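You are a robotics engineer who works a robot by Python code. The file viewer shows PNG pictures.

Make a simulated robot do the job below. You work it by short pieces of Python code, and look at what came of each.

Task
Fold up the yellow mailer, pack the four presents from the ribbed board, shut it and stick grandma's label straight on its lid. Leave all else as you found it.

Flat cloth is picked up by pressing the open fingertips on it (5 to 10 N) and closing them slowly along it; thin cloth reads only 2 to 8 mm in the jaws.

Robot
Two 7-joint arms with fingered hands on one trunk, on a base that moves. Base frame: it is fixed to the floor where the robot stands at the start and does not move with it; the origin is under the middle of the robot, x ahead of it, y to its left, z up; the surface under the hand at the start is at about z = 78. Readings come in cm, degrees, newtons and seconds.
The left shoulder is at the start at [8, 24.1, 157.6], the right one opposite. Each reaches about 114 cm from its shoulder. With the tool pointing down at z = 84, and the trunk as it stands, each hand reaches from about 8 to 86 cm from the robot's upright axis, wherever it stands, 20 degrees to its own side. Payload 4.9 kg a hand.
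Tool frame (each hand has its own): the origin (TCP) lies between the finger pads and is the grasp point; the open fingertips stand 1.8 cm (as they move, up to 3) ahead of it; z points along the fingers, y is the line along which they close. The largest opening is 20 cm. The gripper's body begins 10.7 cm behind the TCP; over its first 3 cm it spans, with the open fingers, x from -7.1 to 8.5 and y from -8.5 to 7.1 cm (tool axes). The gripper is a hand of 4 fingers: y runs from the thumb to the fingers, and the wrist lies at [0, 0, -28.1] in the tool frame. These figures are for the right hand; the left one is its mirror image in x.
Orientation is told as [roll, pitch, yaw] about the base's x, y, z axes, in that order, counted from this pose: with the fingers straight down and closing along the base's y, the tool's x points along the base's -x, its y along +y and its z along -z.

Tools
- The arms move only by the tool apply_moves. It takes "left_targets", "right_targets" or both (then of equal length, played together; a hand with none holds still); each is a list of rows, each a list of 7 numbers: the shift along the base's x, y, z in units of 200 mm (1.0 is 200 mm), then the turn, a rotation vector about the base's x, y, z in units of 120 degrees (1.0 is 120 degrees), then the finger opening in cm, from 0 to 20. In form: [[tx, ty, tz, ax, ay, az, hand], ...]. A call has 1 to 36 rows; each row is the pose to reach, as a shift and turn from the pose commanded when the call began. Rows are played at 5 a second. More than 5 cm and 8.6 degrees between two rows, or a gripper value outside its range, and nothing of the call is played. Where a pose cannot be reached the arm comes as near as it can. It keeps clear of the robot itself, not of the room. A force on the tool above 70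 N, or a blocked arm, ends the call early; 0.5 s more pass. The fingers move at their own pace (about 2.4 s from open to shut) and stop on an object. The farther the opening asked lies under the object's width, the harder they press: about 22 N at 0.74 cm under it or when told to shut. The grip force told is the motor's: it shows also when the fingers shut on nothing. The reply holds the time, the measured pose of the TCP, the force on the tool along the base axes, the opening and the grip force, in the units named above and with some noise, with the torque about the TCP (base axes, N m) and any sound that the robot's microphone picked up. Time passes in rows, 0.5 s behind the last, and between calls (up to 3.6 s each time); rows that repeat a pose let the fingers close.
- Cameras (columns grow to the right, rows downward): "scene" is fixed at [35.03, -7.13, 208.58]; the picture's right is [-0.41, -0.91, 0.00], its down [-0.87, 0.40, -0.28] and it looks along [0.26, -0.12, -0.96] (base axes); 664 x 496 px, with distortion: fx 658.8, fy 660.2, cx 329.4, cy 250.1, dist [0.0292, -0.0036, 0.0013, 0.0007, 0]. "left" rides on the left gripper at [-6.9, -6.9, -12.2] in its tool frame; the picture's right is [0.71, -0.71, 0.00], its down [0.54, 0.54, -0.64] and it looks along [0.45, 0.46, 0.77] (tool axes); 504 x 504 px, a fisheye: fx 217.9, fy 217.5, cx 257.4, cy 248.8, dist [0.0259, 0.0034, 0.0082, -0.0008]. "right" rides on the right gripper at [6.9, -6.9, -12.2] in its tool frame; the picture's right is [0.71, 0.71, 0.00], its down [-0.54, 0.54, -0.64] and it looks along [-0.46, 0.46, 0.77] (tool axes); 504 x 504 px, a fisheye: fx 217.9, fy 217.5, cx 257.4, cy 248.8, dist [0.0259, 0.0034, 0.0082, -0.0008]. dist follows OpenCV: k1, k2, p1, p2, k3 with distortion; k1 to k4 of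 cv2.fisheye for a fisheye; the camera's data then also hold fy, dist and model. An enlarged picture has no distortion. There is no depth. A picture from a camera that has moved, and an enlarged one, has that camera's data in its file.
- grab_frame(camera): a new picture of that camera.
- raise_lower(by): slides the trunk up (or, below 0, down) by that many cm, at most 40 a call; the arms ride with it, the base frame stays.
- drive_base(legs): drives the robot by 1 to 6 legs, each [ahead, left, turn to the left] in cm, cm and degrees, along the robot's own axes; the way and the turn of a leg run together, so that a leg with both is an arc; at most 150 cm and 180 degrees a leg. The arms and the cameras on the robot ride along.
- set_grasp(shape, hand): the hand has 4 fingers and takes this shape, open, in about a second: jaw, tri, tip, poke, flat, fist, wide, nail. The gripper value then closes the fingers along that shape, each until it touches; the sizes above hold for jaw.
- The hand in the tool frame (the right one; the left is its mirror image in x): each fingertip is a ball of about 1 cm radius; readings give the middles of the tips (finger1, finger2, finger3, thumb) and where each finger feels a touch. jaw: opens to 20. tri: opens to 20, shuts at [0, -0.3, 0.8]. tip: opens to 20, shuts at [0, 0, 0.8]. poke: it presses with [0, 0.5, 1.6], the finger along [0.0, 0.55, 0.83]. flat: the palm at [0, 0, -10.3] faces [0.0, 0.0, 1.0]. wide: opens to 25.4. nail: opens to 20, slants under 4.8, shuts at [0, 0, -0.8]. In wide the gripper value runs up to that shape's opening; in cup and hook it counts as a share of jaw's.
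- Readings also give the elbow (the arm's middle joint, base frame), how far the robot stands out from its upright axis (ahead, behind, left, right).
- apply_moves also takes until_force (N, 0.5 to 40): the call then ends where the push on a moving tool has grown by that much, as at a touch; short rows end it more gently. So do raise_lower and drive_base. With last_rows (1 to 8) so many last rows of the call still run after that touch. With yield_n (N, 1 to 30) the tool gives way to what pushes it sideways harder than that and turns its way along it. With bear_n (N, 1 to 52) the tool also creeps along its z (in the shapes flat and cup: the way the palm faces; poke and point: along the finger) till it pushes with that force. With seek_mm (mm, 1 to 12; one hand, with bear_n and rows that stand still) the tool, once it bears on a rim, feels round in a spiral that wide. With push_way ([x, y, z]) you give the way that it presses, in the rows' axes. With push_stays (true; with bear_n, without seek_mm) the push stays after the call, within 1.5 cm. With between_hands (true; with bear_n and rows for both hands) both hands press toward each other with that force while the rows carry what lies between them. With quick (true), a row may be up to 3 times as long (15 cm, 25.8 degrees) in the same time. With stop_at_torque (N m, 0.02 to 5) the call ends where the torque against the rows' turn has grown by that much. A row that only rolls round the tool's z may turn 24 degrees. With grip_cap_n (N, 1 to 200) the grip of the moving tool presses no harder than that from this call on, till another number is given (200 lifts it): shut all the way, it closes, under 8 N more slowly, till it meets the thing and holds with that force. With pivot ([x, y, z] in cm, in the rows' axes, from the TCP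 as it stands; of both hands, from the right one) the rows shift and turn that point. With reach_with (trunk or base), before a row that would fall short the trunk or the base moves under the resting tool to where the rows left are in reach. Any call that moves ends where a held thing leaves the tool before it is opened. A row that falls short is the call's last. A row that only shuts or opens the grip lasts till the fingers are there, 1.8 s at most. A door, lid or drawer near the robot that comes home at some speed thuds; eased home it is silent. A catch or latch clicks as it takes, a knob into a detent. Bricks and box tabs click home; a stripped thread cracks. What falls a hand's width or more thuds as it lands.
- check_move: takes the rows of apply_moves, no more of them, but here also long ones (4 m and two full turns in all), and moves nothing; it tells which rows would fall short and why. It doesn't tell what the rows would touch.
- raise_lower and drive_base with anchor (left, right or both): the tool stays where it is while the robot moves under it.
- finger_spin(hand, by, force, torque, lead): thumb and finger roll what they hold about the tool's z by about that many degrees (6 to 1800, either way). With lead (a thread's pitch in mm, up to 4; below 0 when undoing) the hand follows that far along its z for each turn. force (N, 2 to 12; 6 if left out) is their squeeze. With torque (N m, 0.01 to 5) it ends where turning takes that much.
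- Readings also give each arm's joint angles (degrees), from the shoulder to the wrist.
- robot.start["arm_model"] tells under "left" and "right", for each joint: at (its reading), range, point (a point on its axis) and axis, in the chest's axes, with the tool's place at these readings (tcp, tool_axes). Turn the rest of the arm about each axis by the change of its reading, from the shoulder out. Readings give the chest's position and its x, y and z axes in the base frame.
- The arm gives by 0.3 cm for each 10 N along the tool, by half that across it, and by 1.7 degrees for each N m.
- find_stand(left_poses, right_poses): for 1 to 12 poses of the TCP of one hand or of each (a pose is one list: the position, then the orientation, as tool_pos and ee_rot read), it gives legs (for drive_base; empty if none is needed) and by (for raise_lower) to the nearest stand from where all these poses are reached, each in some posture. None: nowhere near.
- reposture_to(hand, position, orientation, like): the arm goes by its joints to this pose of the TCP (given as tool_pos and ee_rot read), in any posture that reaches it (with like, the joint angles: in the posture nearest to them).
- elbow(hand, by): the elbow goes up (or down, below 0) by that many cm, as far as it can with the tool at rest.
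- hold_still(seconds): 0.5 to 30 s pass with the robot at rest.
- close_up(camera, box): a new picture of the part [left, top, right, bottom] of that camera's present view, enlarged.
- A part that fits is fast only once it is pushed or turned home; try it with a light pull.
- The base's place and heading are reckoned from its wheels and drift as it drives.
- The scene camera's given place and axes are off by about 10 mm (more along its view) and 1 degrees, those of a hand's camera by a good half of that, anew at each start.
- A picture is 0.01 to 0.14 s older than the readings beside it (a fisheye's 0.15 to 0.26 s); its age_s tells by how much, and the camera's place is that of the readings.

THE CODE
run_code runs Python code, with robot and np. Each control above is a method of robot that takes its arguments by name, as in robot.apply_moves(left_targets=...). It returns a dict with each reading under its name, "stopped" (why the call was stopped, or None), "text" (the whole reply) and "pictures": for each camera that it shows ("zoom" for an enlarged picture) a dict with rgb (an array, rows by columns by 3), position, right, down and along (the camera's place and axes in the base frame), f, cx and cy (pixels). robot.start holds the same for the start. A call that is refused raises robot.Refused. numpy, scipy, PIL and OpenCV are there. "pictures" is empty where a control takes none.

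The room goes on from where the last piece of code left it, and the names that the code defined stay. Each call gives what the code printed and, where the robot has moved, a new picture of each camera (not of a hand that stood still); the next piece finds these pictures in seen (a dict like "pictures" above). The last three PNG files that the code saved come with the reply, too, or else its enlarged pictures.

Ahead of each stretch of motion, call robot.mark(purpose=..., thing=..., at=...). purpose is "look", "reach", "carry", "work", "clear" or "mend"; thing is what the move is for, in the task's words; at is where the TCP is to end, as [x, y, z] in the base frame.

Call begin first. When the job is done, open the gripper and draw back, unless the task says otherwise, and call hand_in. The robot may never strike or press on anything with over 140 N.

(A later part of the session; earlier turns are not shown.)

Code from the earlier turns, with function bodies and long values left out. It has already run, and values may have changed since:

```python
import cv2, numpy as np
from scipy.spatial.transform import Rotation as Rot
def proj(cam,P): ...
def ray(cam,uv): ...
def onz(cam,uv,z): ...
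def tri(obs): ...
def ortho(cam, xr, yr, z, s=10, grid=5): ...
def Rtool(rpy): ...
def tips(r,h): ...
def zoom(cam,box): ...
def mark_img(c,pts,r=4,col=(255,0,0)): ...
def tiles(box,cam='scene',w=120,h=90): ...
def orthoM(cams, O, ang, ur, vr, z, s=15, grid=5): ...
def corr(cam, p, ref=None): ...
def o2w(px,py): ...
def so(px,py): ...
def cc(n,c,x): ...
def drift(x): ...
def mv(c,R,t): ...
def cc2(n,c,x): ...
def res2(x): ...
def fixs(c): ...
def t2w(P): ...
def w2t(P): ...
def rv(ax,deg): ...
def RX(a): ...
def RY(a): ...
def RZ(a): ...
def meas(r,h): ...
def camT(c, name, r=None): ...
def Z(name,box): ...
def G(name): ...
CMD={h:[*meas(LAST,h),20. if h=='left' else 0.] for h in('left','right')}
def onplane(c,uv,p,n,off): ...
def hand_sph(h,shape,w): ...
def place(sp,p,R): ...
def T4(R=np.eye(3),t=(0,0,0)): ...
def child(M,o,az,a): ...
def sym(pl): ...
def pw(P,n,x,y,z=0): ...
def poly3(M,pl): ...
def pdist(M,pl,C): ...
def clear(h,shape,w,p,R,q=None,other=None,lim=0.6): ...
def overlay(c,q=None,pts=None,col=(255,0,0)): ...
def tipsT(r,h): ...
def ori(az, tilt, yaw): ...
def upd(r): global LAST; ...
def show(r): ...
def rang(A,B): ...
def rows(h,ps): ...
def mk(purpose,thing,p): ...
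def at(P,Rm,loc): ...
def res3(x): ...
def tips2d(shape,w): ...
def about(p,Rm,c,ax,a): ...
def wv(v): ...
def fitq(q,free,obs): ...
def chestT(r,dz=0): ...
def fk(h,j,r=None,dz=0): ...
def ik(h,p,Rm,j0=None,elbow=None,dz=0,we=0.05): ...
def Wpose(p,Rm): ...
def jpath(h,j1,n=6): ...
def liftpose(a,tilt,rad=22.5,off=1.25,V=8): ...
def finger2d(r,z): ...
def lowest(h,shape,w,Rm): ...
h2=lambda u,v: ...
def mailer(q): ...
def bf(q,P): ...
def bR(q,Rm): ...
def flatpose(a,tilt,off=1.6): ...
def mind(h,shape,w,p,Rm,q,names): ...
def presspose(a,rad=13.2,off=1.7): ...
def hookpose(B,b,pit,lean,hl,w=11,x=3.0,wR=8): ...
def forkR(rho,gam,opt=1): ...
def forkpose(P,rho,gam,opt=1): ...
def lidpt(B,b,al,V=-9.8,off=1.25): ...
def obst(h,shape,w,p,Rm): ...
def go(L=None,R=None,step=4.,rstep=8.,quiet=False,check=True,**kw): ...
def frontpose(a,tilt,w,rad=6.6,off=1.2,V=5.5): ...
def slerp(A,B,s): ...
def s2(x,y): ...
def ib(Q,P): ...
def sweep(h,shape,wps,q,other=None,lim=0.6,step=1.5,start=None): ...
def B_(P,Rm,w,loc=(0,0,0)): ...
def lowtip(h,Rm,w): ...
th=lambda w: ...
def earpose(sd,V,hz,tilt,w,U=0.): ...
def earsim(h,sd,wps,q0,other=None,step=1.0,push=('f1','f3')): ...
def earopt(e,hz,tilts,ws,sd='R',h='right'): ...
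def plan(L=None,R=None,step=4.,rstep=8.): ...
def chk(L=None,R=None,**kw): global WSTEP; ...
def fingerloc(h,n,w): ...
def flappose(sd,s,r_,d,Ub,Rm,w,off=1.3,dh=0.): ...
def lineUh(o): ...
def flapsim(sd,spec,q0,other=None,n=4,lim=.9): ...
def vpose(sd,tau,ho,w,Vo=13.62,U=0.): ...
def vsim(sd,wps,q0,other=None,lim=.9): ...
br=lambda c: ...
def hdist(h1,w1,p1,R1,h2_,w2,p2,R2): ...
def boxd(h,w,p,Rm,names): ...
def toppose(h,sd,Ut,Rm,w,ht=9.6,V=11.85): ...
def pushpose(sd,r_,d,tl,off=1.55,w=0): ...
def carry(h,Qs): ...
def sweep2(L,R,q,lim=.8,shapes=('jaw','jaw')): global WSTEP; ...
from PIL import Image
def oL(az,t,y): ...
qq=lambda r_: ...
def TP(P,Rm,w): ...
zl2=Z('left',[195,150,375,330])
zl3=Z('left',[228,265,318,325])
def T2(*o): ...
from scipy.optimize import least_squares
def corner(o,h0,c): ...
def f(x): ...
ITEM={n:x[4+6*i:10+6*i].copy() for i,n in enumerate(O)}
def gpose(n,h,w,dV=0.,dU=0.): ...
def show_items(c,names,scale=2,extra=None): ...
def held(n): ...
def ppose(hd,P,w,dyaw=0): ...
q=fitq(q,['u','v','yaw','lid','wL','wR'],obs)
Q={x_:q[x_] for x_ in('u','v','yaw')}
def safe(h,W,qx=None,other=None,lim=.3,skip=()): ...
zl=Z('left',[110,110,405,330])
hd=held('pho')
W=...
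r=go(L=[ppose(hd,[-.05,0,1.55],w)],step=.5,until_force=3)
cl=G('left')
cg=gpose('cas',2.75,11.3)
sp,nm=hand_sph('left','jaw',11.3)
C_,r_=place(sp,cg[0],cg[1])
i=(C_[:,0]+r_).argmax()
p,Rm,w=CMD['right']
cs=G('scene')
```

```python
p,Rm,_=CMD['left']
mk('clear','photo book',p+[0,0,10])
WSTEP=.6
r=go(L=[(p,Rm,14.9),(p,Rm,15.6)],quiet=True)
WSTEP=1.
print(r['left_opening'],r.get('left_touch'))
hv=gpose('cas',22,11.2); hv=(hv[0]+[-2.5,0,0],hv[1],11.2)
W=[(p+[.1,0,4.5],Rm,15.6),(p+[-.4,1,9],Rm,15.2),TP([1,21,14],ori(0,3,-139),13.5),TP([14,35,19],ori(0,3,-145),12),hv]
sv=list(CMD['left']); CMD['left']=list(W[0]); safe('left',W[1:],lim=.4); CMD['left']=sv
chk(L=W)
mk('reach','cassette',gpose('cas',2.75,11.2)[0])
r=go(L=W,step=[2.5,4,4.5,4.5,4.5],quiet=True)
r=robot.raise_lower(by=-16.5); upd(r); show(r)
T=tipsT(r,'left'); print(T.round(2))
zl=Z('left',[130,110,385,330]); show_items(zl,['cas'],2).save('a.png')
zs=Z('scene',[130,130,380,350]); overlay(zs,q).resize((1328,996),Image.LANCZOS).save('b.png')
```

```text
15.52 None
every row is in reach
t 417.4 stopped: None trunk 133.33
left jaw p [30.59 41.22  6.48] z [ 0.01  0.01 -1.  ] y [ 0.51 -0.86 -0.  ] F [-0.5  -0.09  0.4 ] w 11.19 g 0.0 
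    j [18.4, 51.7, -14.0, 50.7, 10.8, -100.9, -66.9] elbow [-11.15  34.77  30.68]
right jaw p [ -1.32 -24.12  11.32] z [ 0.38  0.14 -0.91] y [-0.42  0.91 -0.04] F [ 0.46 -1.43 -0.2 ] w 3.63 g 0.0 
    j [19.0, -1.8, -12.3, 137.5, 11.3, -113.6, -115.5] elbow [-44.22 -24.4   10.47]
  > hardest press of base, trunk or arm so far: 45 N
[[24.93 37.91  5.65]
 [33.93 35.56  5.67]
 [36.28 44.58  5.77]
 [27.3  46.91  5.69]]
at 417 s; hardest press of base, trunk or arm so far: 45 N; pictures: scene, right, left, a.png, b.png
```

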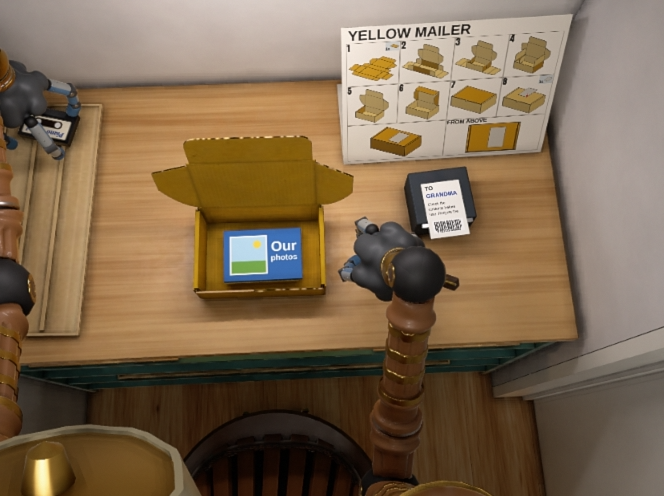

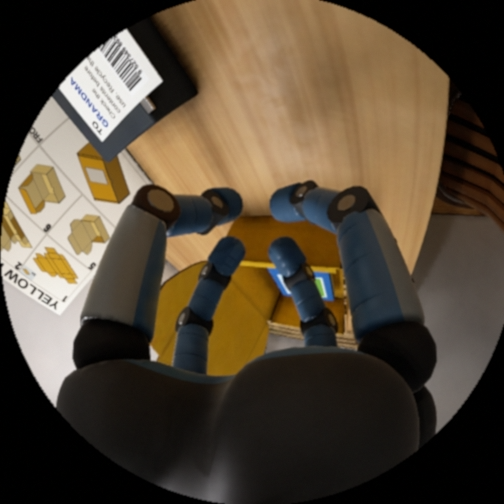

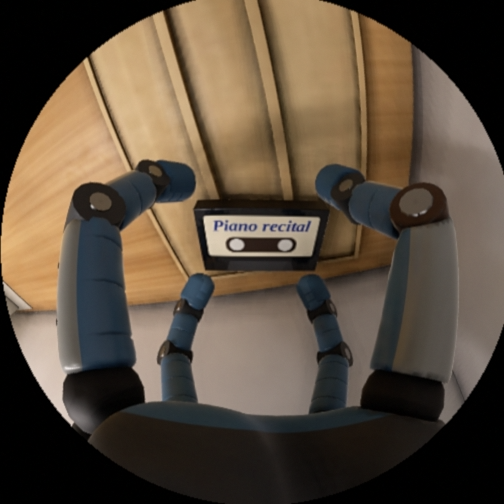

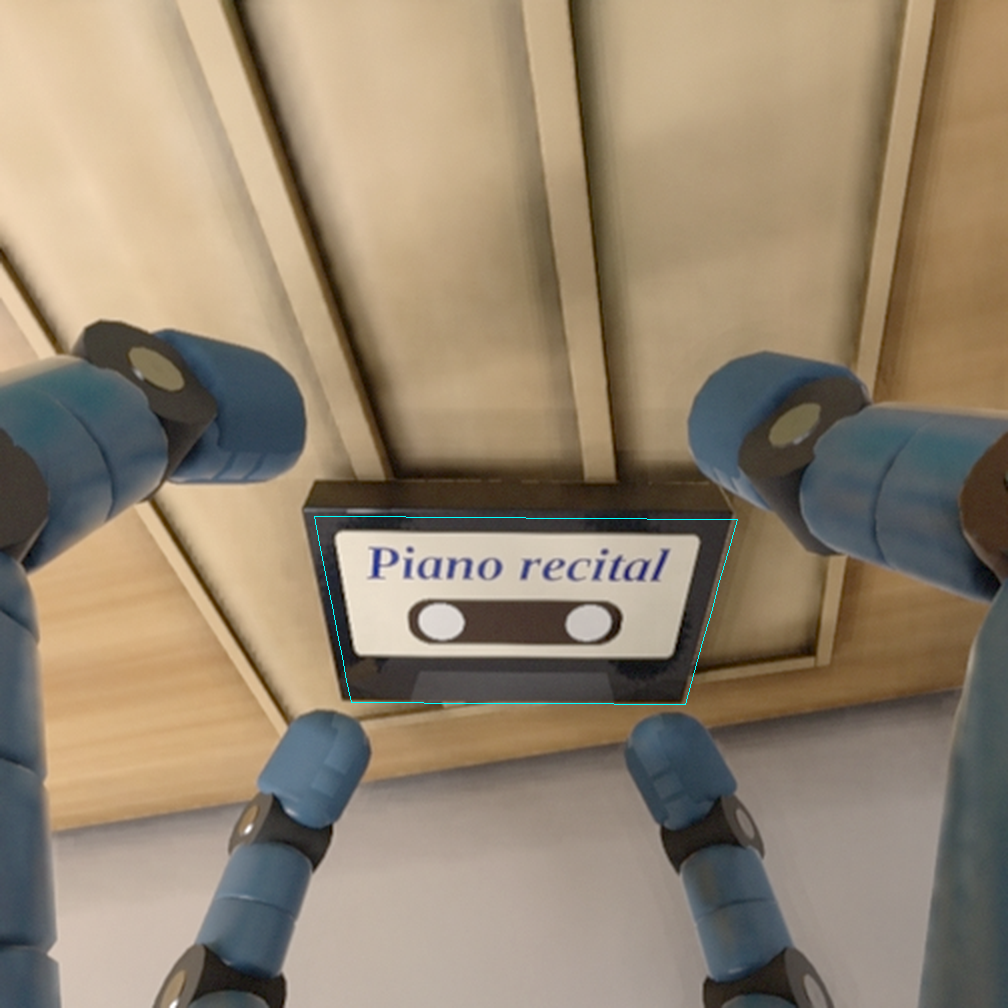

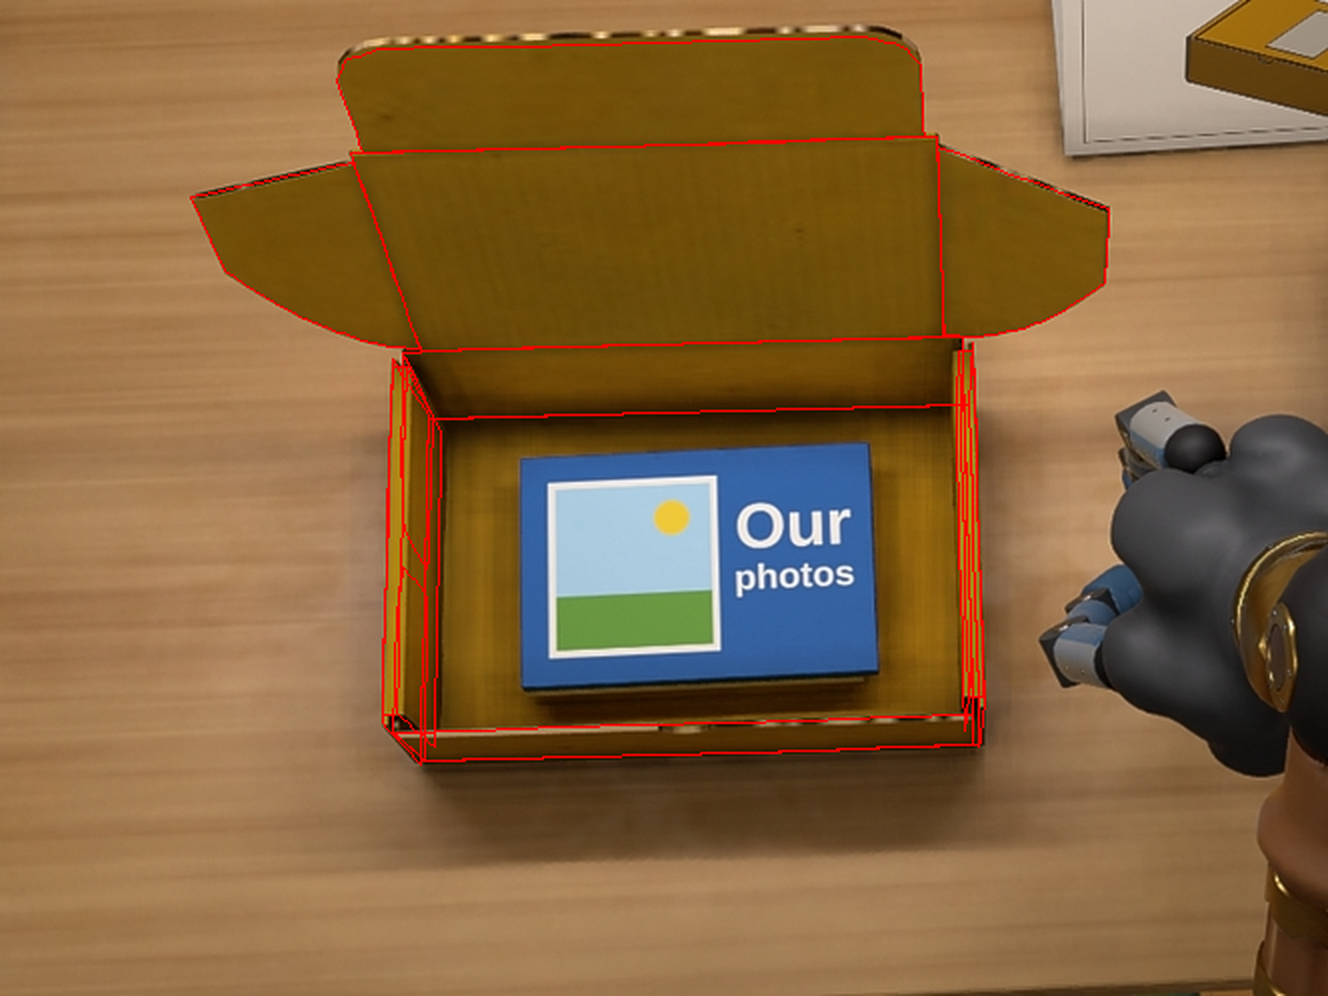

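```python
zlab_r1=Z('right',[45,15,195,165]); br(zlab_r1).resize((1008,1008),Image.LANCZOS).save('b.png')
ob=[(zl,'FRt',(304,511)),(zl,'FLt',(731,513)),(zl,'BLt',(685,703)),(zl,'BRt',(342,701)),(zl,'FRb',(315,481)),(zl,'FLb',(714,483))]
def f(x): return np.concatenate([proj(c,corner([x[0],x[1],x[2],10.9,6.95,x[4]],x[3],cn))-h2(*uv) for c,cn,uv in ob])
s=least_squares(f,[33,41.3,-14.4,1.56,1.5]); print(s.x.round(2),np.abs(s.fun).max().round(2))
ITEM['cas'][:3]=s.x[:3]
r=go(L=[gpose('cas',4.0,11.1),gpose('cas',2.45,11.1)],step=[1.2,.35],until_force=3,quiet=True); print(r['stopped'],tipsT(r,'left').round(2),r['left_ft_force'])
zl=Z('left',[130,110,385,330]); show_items(zl,['cas'],2).save('a.png')
```

```text
[ 32.79  41.19 -14.02   1.48   1.63] 1.65
stopped in row 8 (left hand): the force on the tool changed by as much as was asked; the commanded pose now lies on the row's line, as far along as the tool got [[27.42 37.77  2.85]
 [36.32 35.46  2.81]
 [38.51 44.48  2.69]
 [29.63 46.78  2.73]] [-0.1, 0.1, 1.0]
at 420 s; hardest press of base, trunk or arm so far: 45 N; pictures: scene, left, b.png, a.png
```

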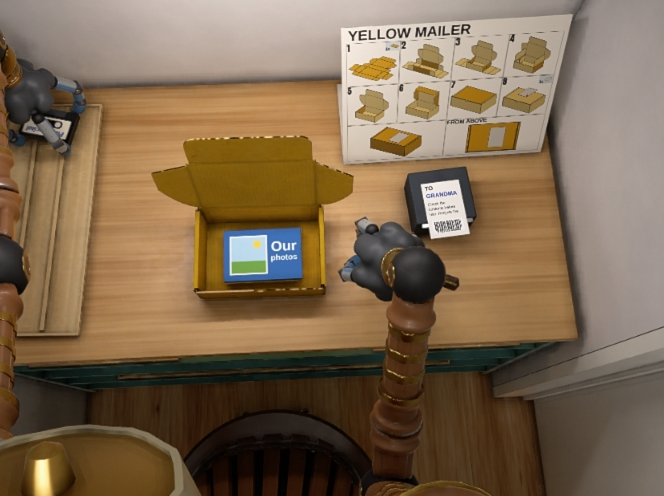

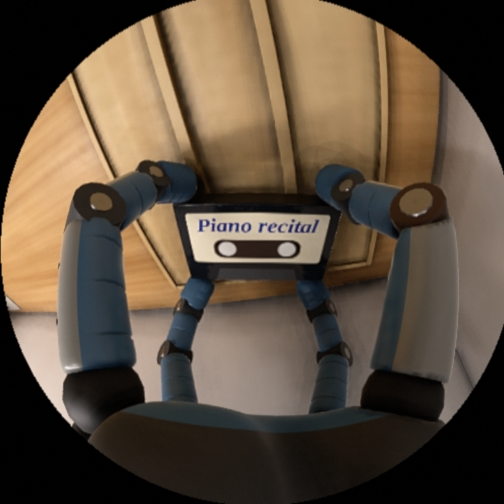

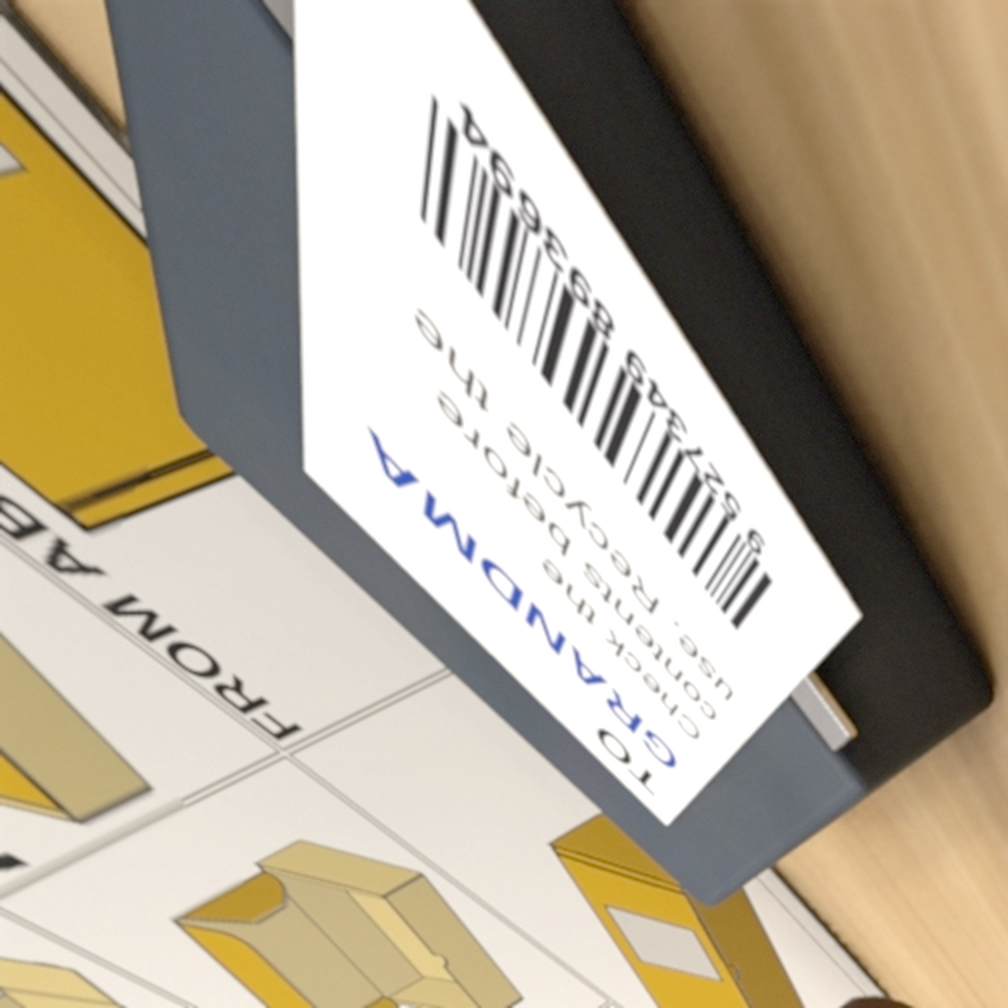

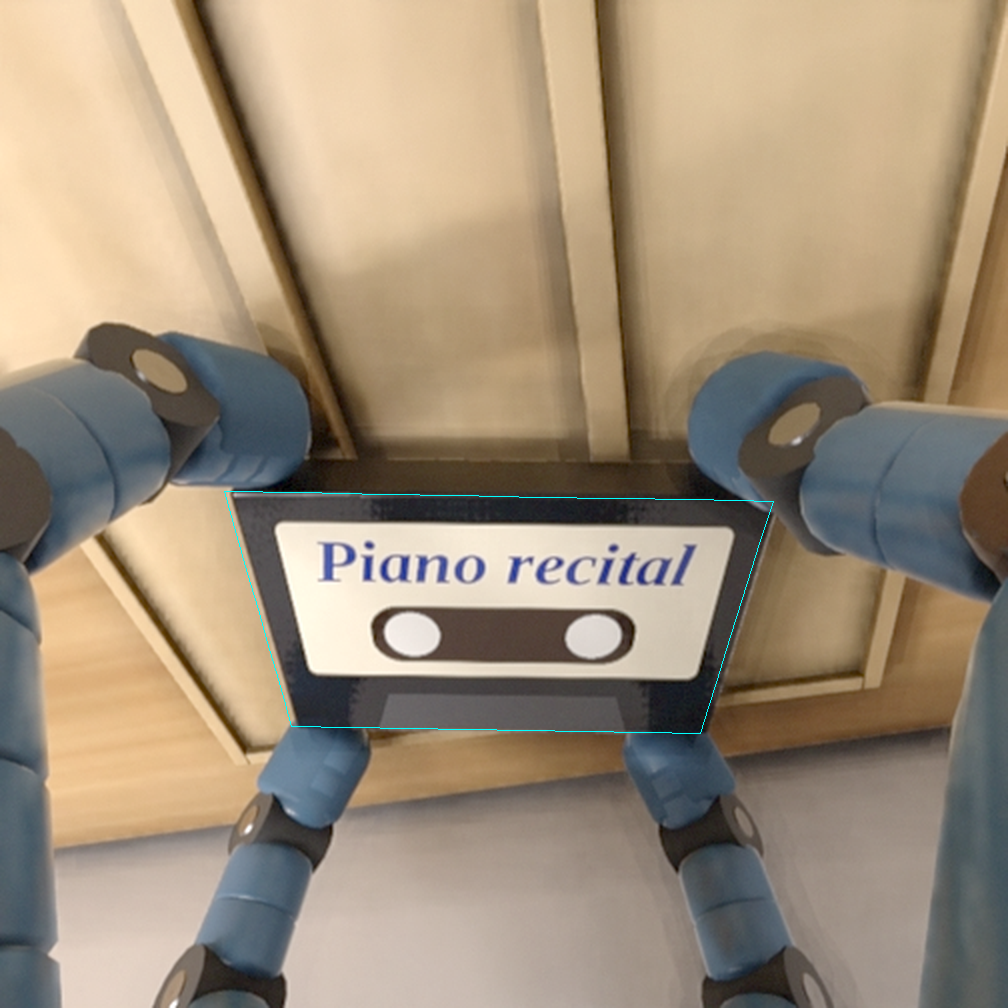

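```python
p,Rm,w=CMD['left']; p=p+[0,0,-.05]
WSTEP=100
r=go(L=[(p,Rm,9.4)]*3,grip_cap_n=13,quiet=True)
WSTEP=1.
print(tipsT(r,'left').round(2),r['left_touch'],r['left_opening'],r['left_grasp_force'])
hd=held('cas')
assert all(t is not None for t in r['left_touch'])
mk('carry','cassette',ppose(hd,[0,0,2.6],9.4)[0])
r=go(L=[(p+[-.1,0,1.2],Rm,9.4),(p+[-2,0,3],Rm,9.4)],step=[.7,2])
zl=Z('left',[130,110,385,330]); br(zl).save('a.png')
```

```text
[[28.03 38.51  2.86]
 [36.12 36.5   2.92]
 [38.05 43.78  2.8 ]
 [30.02 46.08  2.74]] [[-5.15, 0.17, 0.71], [-0.15, 5.12, 0.69], [5.39, -0.23, 0.89], [0.46, -5.31, 0.77]] 9.68 10.1
t 423.6 stopped: None trunk 133.27
left jaw p [30.8  41.14  6.49] z [-0.01 -0.01 -1.  ] y [ 0.52 -0.86  0.  ] F [-1.06 -0.31 -0.2 ] w 9.77 g 10.8 
    j [18.3, 52.5, -13.5, 49.2, 11.2, -100.7, -66.8] elbow [-10.31  34.88  31.26]
right jaw p [ -1.19 -24.18  11.39] z [ 0.38  0.14 -0.91] y [-0.42  0.91 -0.04] F [-0.04  0.63  0.4 ] w 3.63 g 0.1 
    j [19.0, -1.8, -12.3, 137.4, 11.3, -113.5, -115.5] elbow [-44.22 -24.4   10.47]
  > left_touch: [[-5.13, 0.18, 0.68], [-0.2, 5.14, 0.69], [5.36, -0.12, 0.75], [0.51, -5.29, 0.73]]
  > left joints allow a turn about the tool's z of: [110.0, -260.0]
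  > hardest press of base, trunk or arm so far: 45 N
at 424 s; hardest press of base, trunk or arm so far: 45 N; pictures: scene, left, a.png
```

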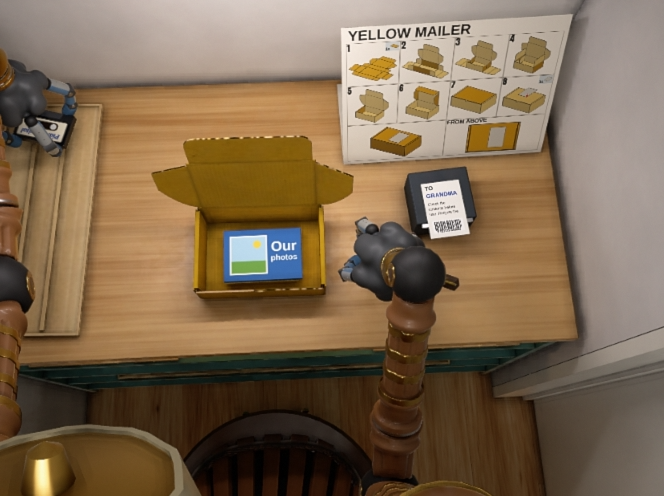

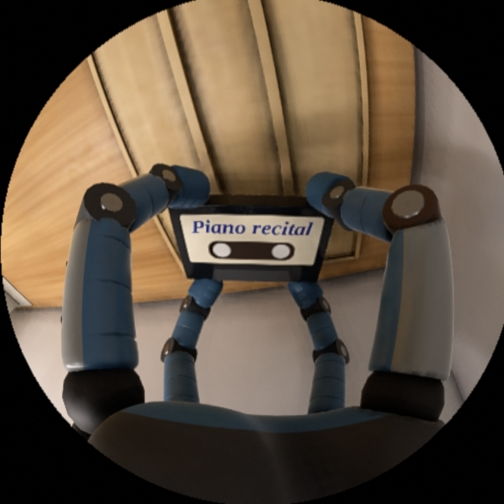

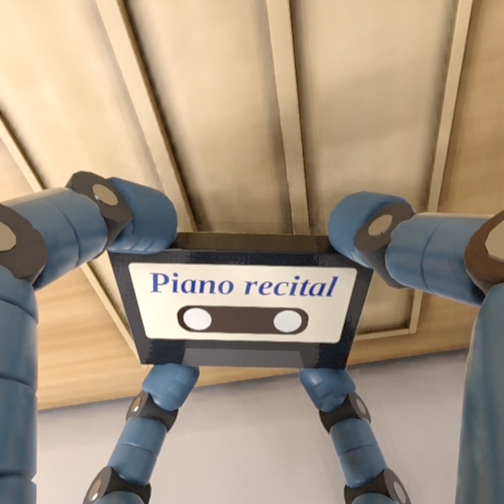

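```python
def wingframe(sd,phi,lid=None):
    qx=dict(q,**{'w'+sd:phi}); 
    if lid is not None: qx['lid']=lid
    M=mailer(qx)['w'+sd][0]; sy=-1 if sd=='L' else 1
    return qx,M[:3,3],M[:3,0],M[:3,1]*sy,M[:3,2]   # origin, x (depth), up along crease, inner normal
for sd in 'LR':
    _,o,ex,ey,ez=wingframe(sd,0); print(sd,ib(Q,o).round(2),ex.round(2),ey.round(2),ez.round(2))
def wingpose(sd,phi,t1,t2,w=2.0,xc=4.35,yc=11.3,lead=16,lid=-8,zc=0):
    h='left' if sd=='L' else 'right'; qx,o,ex,ey,ez=wingframe(sd,phi,lid)
    tail=ey+np.tan(np.radians(t1))*ex+np.tan(np.radians(t2))*ez; zt=-tail/np.linalg.norm(tail)
    a=np.radians(lead); d=ex*np.cos(a)+ez*np.sin(a)       # camera direction
    d=d-ey*(d@zt)/(ey@zt); d/=np.linalg.norm(d)
    c=np.array([1 if h=='right' else -1,-1,0])/2**.5; A=np.stack([c,np.cross([0,0,1],c),[0,0,1]],1); Bm=np.stack([d,np.cross(zt,d),zt],1); Rm=Bm@A.T
    return at(o+ex*xc+ey*yc+ez*zc,Rm,(0,0,.8)),Rm,w
def wingrep(sd,phi,P,lid=-8):
    h='left' if sd=='L' else 'right'; qx,o,ex,ey,ez=wingframe(sd,phi,lid); sp,nm=hand_sph(h,'jaw',P[2]); C_,r_=place(sp,P[0],P[1])
    T=np.array([C_[nm.index(n+'tip')] for n in('f1','f2','f3','th')])-o
    return np.stack([T@ex,T@ey,T@ez],1).round(1).tolist(),clear(h,'jaw',P[2],P[0],P[1],qx,None,.9)
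for phi,t1,t2 in((0,22,8),(30,24,4),(60,27,0),(90,30,-5),(122,34,-10)):
    P=wingpose('L',phi,t1,t2); print(phi,ib(Q,P[0]).round(1),*wingrep('L',phi,P))
    PR=wingpose('R',phi,t1,t2); print('   hands',hdist('left',2,P[0],P[1],'right',2,PR[0],PR[1]))
    for dz in(16,24,32): 
        j,e,el=ik('left',P[0],P[1],j0=[0,10,0,110,0,-100,-20],dz=dz); print('   ',dz,j.round(0),e.round(1),el.round(0))
```

```text
L [ 8.37 11.27  7.89] [0.01 1.   0.  ] [ 0.16 -0.    0.99] [-0.99  0.01  0.16]
R [  8.37 -11.27   7.89] [-0.01 -1.    0.  ] [ 0.16 -0.    0.99] [-0.99  0.01  0.16]
0 [10.6 15.9 19.7] [[5.2, 10.7, 1.7], [2.7, 11.8, 1.0], [3.5, 11.9, -1.7], [6.0, 10.8, -1.0]] ['wL/f1tip 0.6', 'wL/f2tip -0.1', 'wL/f3tip 0.6', 'wL/thtip -0.1']
   hands (np.float64(22.79219380786687), 'f21', 'f21')
    16 [   8.   25.  -12.   91.   29. -114. -102.] 0.0 [-25.  26.  32.]
    24 [   6.   22.  -10.   83.   26. -105. -108.] 0.0 [-26.  26.  39.]
    32 [   5.   21.   -9.   73.   25.  -96. -112.] 0.0 [-27.  25.  47.]
30 [ 8.3 15.3 20.2] [[5.2, 10.8, 1.7], [2.7, 11.9, 1.0], [3.5, 11.8, -1.7], [6.0, 10.7, -1.0]] ['wL/f1tip 0.6', 'wL/f2tip -0.1', 'wL/f3tip 0.6', 'wL/thtip -0.1']
   hands (np.float64(19.588619502365), 'f21', 'f21')
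    16 [   3.   18.   -7.  102.   22. -112.  -75.] 0.0 [-29.  24.  30.]
    24 [   2.   14.   -6.   95.   20. -103.  -79.] 0.0 [-32.  24.  37.]
    32 [  2.  13.  -6.  86.  20. -93. -83.] 0.0 [-33.  24.  45.]
60 [ 6.7 13.6 20.5] [[5.3, 10.8, 1.7], [2.8, 12.1, 1.0], [3.4, 11.8, -1.7], [5.9, 10.5, -1.0]] ['wL/f1tip 0.6', 'wL/f2tip -0.1', 'wL/f3tip 0.6', 'wL/thtip -0.1']
   hands (np.float64(16.817256127581192), 'f21', 'f21')
    16 [  -3.   12.   -6.  111.   13. -108.  -46.] 0.0 [-34.  23.  28.]
    24 [ -3.   8.  -5. 104.  12. -97. -49.] 0.0 [-36.  23.  36.]
    32 [ -3.   6.  -5.  95.  12. -87. -51.] 0.0 [-38.  23.  43.]
90 [ 6.  11.3 20.6] [[5.3, 10.9, 1.7], [2.9, 12.2, 1.0], [3.4, 11.7, -1.7], [5.8, 10.4, -1.0]] ['wL/f1tip 0.6', 'wL/f2tip -0.1', 'wL/f3tip 0.6', 'wL/thtip -0.1']
   hands (np.float64(10.379929544800188), 'f11', 'f11')
    16 [  -9.    9.   -8.  114.    0. -104.  -15.] 0.0 [-36.  22.  28.]
    24 [ -9.   5.  -8. 107.  -0. -93. -16.] 0.0 [-39.  22.  35.]
    32 [ -9.   3.  -8.  98.  -1. -82. -16.] 0.0 [-40.  22.  43.]
122 [ 6.6  8.8 20.4] [[5.3, 10.9, 1.7], [3.0, 12.4, 1.0], [3.4, 11.7, -1.7], [5.7, 10.2, -1.0]] ['lid/f22 0.6', 'tuck/f21 0.1', 'wL/f1tip 0.6', 'wL/f2tip -0.1', 'wL/f3tip 0.6', 'wL/thtip -0.1']
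   hands (np.float64(-3.1305523163936755), 'wrist', 'wrist')
    16 [ -17.   12.  -11.  110.  -18. -105.   18.] 0.0 [-35.  19.  28.]
    24 [-16.   8. -12. 102. -18. -94.  21.] 0.0 [-37.  20.  36.]
    32 [-16.   6. -12.  93. -18. -84.  24.] 0.0 [-38.  21.  43.]
at 424 s; hardest press of base, trunk or arm so far: 45 N; pictures: none, as the robot has not moved
```

```python
r=robot.raise_lower(by=23.5); upd(r); print(r['stopped'],r['left_touch'],r['chest position'])
w=9.4
W=[ppose(hd,[10,37,20],w,-9),ppose(hd,[-.5,22,13],w,-4),ppose(hd,[-.8,5,11.5],w),ppose(hd,[-.1,.5,9.5],w),ppose(hd,[0,0,3.7],w)]
safe('left',[(a,b,9.8) for a,b,_ in W],other=('right','jaw',3.5,*CMD['right'][:2]),lim=.5)
r=go(L=W,step=[4.5,4.5,4.5,3,2.5],quiet=True); print(r['left_touch'],r['left_grasp_force'])
r=go(L=[ppose(hd,[0,0,2.3],w)],step=.5,until_force=3); print(ib(Q,tipsT(r,'left')).round(2))
cl=G('left'); overlay(dict(cl,rgb=np.array(br(cl))),q).resize((1008,1008),Image.LANCZOS).save('b.png')
for phi,t1,t2 in((0,22,8),(30,24,2),(60,27,-5),(90,30,-14),(122,33,-24)):
    P=wingpose('L',phi,t1,t2,yc=11.6); PR=wingpose('R',phi,t1,t2,yc=11.6); print(phi,ib(Q,P[0]).round(1),*wingrep('L',phi,P),hdist('left',2,P[0],P[1],'right',2,PR[0],PR[1]))
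```

```text
None [[-5.14, 0.25, 0.64], [-0.22, 5.2, 0.71], [5.25, -0.24, 0.78], [0.48, -5.3, 0.72]] [21.69, 12.98, 156.56]
[[-5.2, 0.17, 0.72], [-0.16, 5.16, 0.73], [5.35, -0.16, 0.78], [0.44, -5.28, 0.71]] 11.0
t 433.1 stopped: stopped in row 3 (left hand): the force on the tool changed by as much as was asked; the commanded pose now lies on the row's line, as far along as the tool got trunk 156.58
left jaw p [ 2.34 -2.78  4.91] z [-0. -0. -1.] y [ 0.7  -0.72  0.  ] F [-0.3  -1.41  1.  ] w 9.77 g 10.8 
    j [-6.8, 14.4, -27.9, 78.9, 6.9, -91.4, -11.7] elbow [-32.52  20.31  36.39]
right jaw p [ -1.24 -24.26  34.87] z [ 0.38  0.14 -0.92] y [-0.42  0.91 -0.03] F [0.3  1.41 0.7 ] w 3.61 g 0.0 
    j [20.5, -1.5, -13.9, 137.4, 11.3, -113.9, -115.3] elbow [-43.65 -24.3   33.84]
  > left_touch: [[-5.2, 0.18, 0.69], [-0.17, 5.17, 0.74], [5.26, -0.2, 0.9], [0.5, -5.27, 0.65]]
  > left joints allow a turn about the tool's z of: [210.0, -190.0]
  > hardest press of base, trunk or arm so far: 45 N
  > stopped in row 3 (left hand): the force on the tool changed by as much as was asked; the commanded pose now lies on the row's line, as far along as the tool got
[[-4.07 -3.73  4.24]
 [ 4.41 -3.6   4.23]
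 [ 4.41  3.8   4.06]
 [-3.93  4.2   4.18]]
0 [10.6 15.9 20. ] [[5.2, 11.0, 1.7], [2.7, 12.1, 1.0], [3.5, 12.2, -1.7], [6.0, 11.1, -1.0]] ['wL/f1tip 0.6', 'wL/f2tip -0.1', 'wL/f3tip 0.6', 'wL/thtip -0.1'] (np.float64(22.792193807866866), 'f21', 'f21')
30 [ 8.4 15.3 20.4] [[5.3, 11.1, 1.7], [2.8, 12.3, 1.0], [3.4, 12.1, -1.7], [5.9, 10.9, -1.0]] ['wL/f1tip 0.6', 'wL/f2tip -0.1', 'wL/f3tip 0.6', 'wL/thtip -0.1'] (np.float64(19.839076081935016), 'f21', 'f21')
60 [ 6.7 13.7 20.7] [[5.3, 11.3, 1.7], [2.9, 12.5, 1.0], [3.4, 11.9, -1.7], [5.8, 10.7, -1.0]] ['wL/f1tip 0.6', 'wL/f2tip -0.1', 'wL/f3tip 0.6', 'wL/thtip -0.1'] (np.float64(17.71506354801408), 'f21', 'f21')
90 [ 6.1 11.4 20.8] [[5.4, 11.4, 1.7], [3.0, 12.6, 1.0], [3.3, 11.8, -1.7], [5.7, 10.6, -1.0]] ['wL/f1tip 0.6', 'wL/f22 -0.2', 'wL/f3tip 0.6', 'wL/thtip -0.1'] (np.float64(12.058659081354431), 'f11', 'f11')
122 [ 6.6  9.  20.7] [[5.5, 11.6, 1.6], [3.1, 12.8, 0.9], [3.2, 11.6, -1.6], [5.6, 10.4, -0.9]] ['lid/f22 0.9', 'tuck/f21 0.8', 'wL/f12 0.5', 'wL/f22 -0.3', 'wL/f3tip 0.5', 'wL/thtip -0.2'] (np.float64(1.8984344793121846), 'cam', 'cam')
at 433 s; hardest press of base, trunk or arm so far: 45 N; pictures: scene, right, left, b.png
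```

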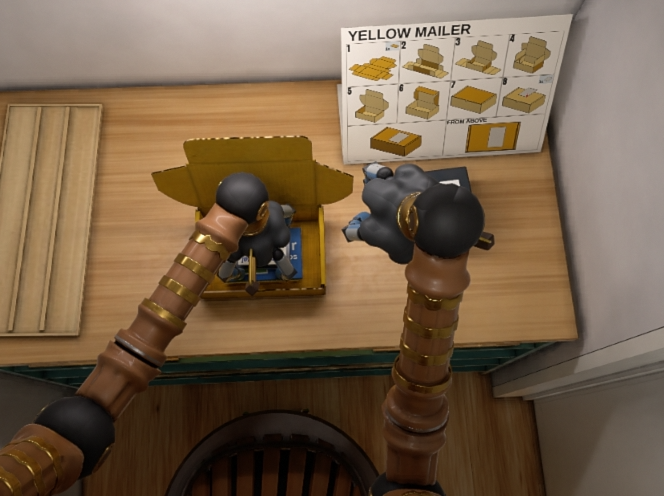

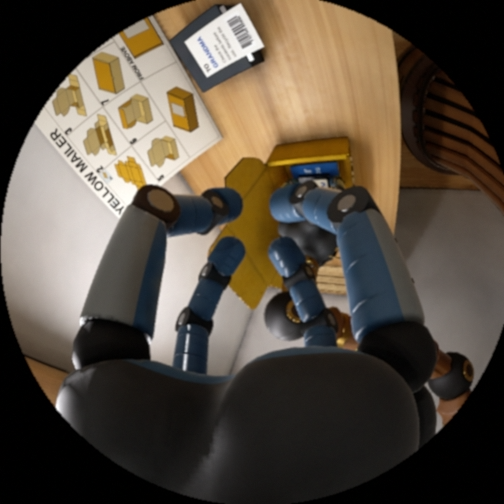

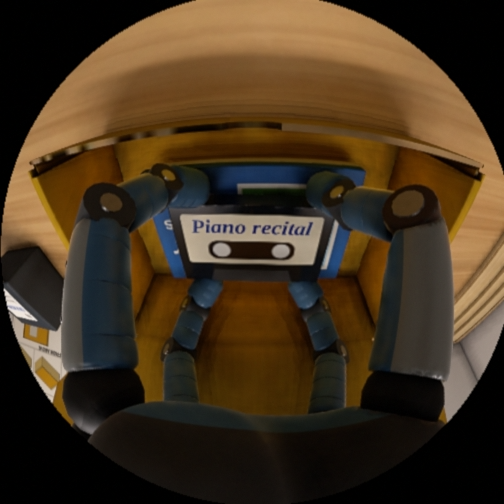

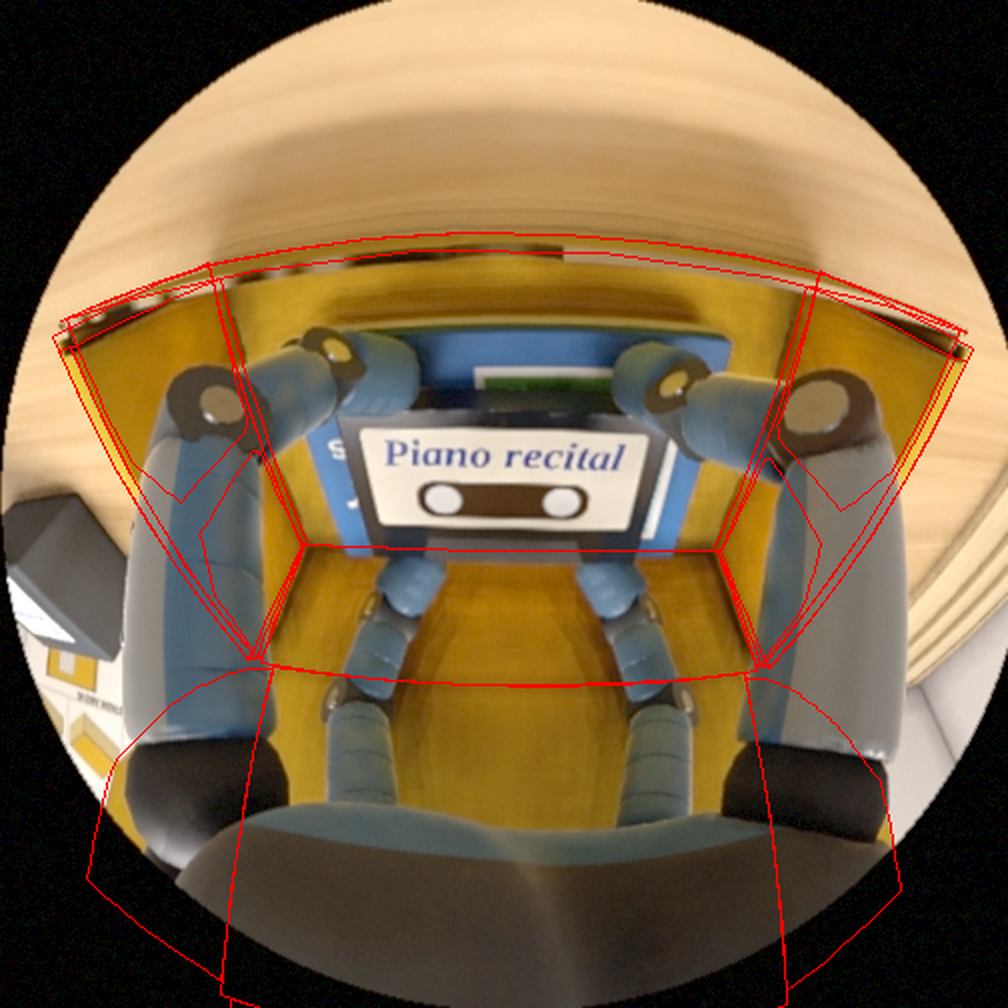

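```python
def back(P,d): return (P[0]-P[1][:,2]*d,P[1],P[2])
inL=wingpose('L',q['wL'],22,8,yc=11.5,lead=0,lid=q['lid']); inR=wingpose('R',q['wR'],22,6,yc=11.5,lead=0,lid=q['lid'])
p,Rm,_=CMD['left']
WLp=[(p+[0,0,3.5],Rm,11),(p+[-.6,3,10],Rm,9),B_([1,13,23],ori(-20,10,-175),5,(0,0,.8)),back(inL,5.5),back(inL,3.2)]
pR,RR_,_=CMD['right']
def lerp(a,b,t): return (a[0]*(1-t)+b[0]*t,Rot.from_rotvec(Rot.from_matrix(b[1]@a[1].T).as_rotvec()*t).as_matrix()@a[1],a[2]*(1-t)+b[2]*t)
cR=(pR,RR_,3.5)
WRp=[cR,lerp(cR,back(inR,5.5),.2),lerp(cR,back(inR,5.5),.65),back(inR,5.5),back(inR,3.2)]
sweep2(WLp,WRp,q,lim=1.0)
FOLD=[(18,22,5,16),(40,25,0,16),(65,27,-6,16),(90,30,-15,15),(120,31,-27,12)]
FL=[wingpose('L',a,b,c,yc=11.6,lead=d) for a,b,c,d in FOLD]; FR=[wingpose('R',a+(6 if a<20 else 0),b,c,yc=11.6,lead=d) for a,b,c,d in FOLD]
print(hdist('left',2,*FL[-1][:2],'right',2,*FR[-1][:2]),wingrep('L',120,FL[-1]))
chk(L=WLp+[inL]+FL,R=WRp+[inR]+FR)
```

```text
0 []
1 []
2 []
3 []
4 ['L:wL/thtip 0.8', 'R:wR/thtip 0.9']
(np.float64(4.871498882315828), 'f11', 'f11') ([[5.6, 11.6, 1.5], [3.1, 12.8, 1.0], [3.1, 11.6, -1.5], [5.6, 10.4, -1.0]], ['tuck/f21 0.9', 'wL/f12 0.4', 'wL/f22 -0.3', 'wL/f3tip 0.4', 'wL/thtip -0.1'])
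every row is in reach
at 433 s; hardest press of base, trunk or arm so far: 45 N; pictures: scene
```

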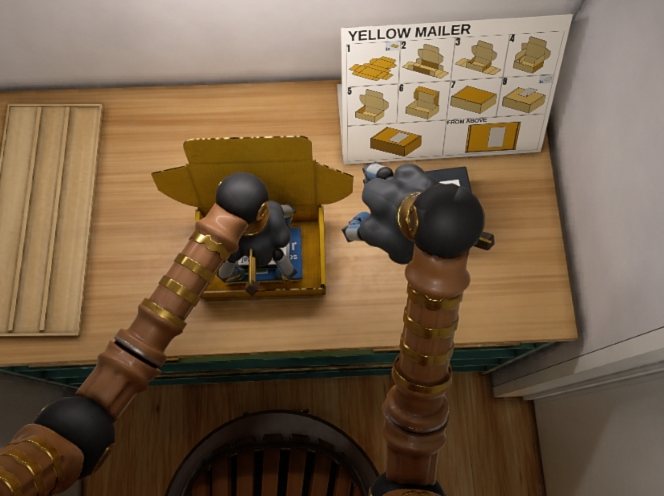

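```python
mk('clear','cassette',WLp[1][0])
WSTEP=.6
r=go(L=[(p,Rm,10.1),(p,Rm,11.0)],quiet=True); print(r['left_opening'],r.get('left_touch'))
WSTEP=1.
mk('reach','wings of the lid',inL[0])
r=go(L=WLp,R=WRp,step=[3,4,4.5,4,2],grip_cap_n=200)
zs=Z('scene',[110,110,400,330]); overlay(zs,q).resize((1328,996),Image.LANCZOS).save('a.png')
for h,fn in(('left','b.png'),('right','c.png')):
    c=Z(h,[157,150,357,350]); overlay(dict(c,rgb=np.array(br(c))),q).resize((1008,1008),Image.LANCZOS).save(fn)
```

```text
11.06 [None, None, [6.79, -0.05, 2.0], None]
t 440.1 stopped: None trunk 156.65
left jaw p [12.93 14.18 22.82] z [-0.04 -0.37 -0.93] y [-0.68 -0.67  0.3 ] F [-0.09  0.5   0.4 ] w 2.02 g 0.0 
    j [16.9, 22.6, -21.7, 89.2, 31.9, -108.3, -119.6] elbow [-26.5   28.42  38.97]
right jaw p [ 11.3  -19.97  23.07] z [ 0.03  0.34 -0.94] y [-0.48  0.83  0.28] F [-0.41 -0.05 -0.9 ] w 2.26 g 0.0 
    j [16.2, 17.8, -14.0, 96.1, 25.7, -110.3, -111.4] elbow [-29.76 -28.17  37.23]
  > left joints allow a turn about the tool's z of: [60.0, -360.0]
  > right joints allow a turn about the tool's z of: [360.0, -60.0]
  > hardest press of base, trunk or arm so far: 45 N
at 440 s; hardest press of base, trunk or arm so far: 45 N; pictures: scene, right, left, a.png, b.png, c.png
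```

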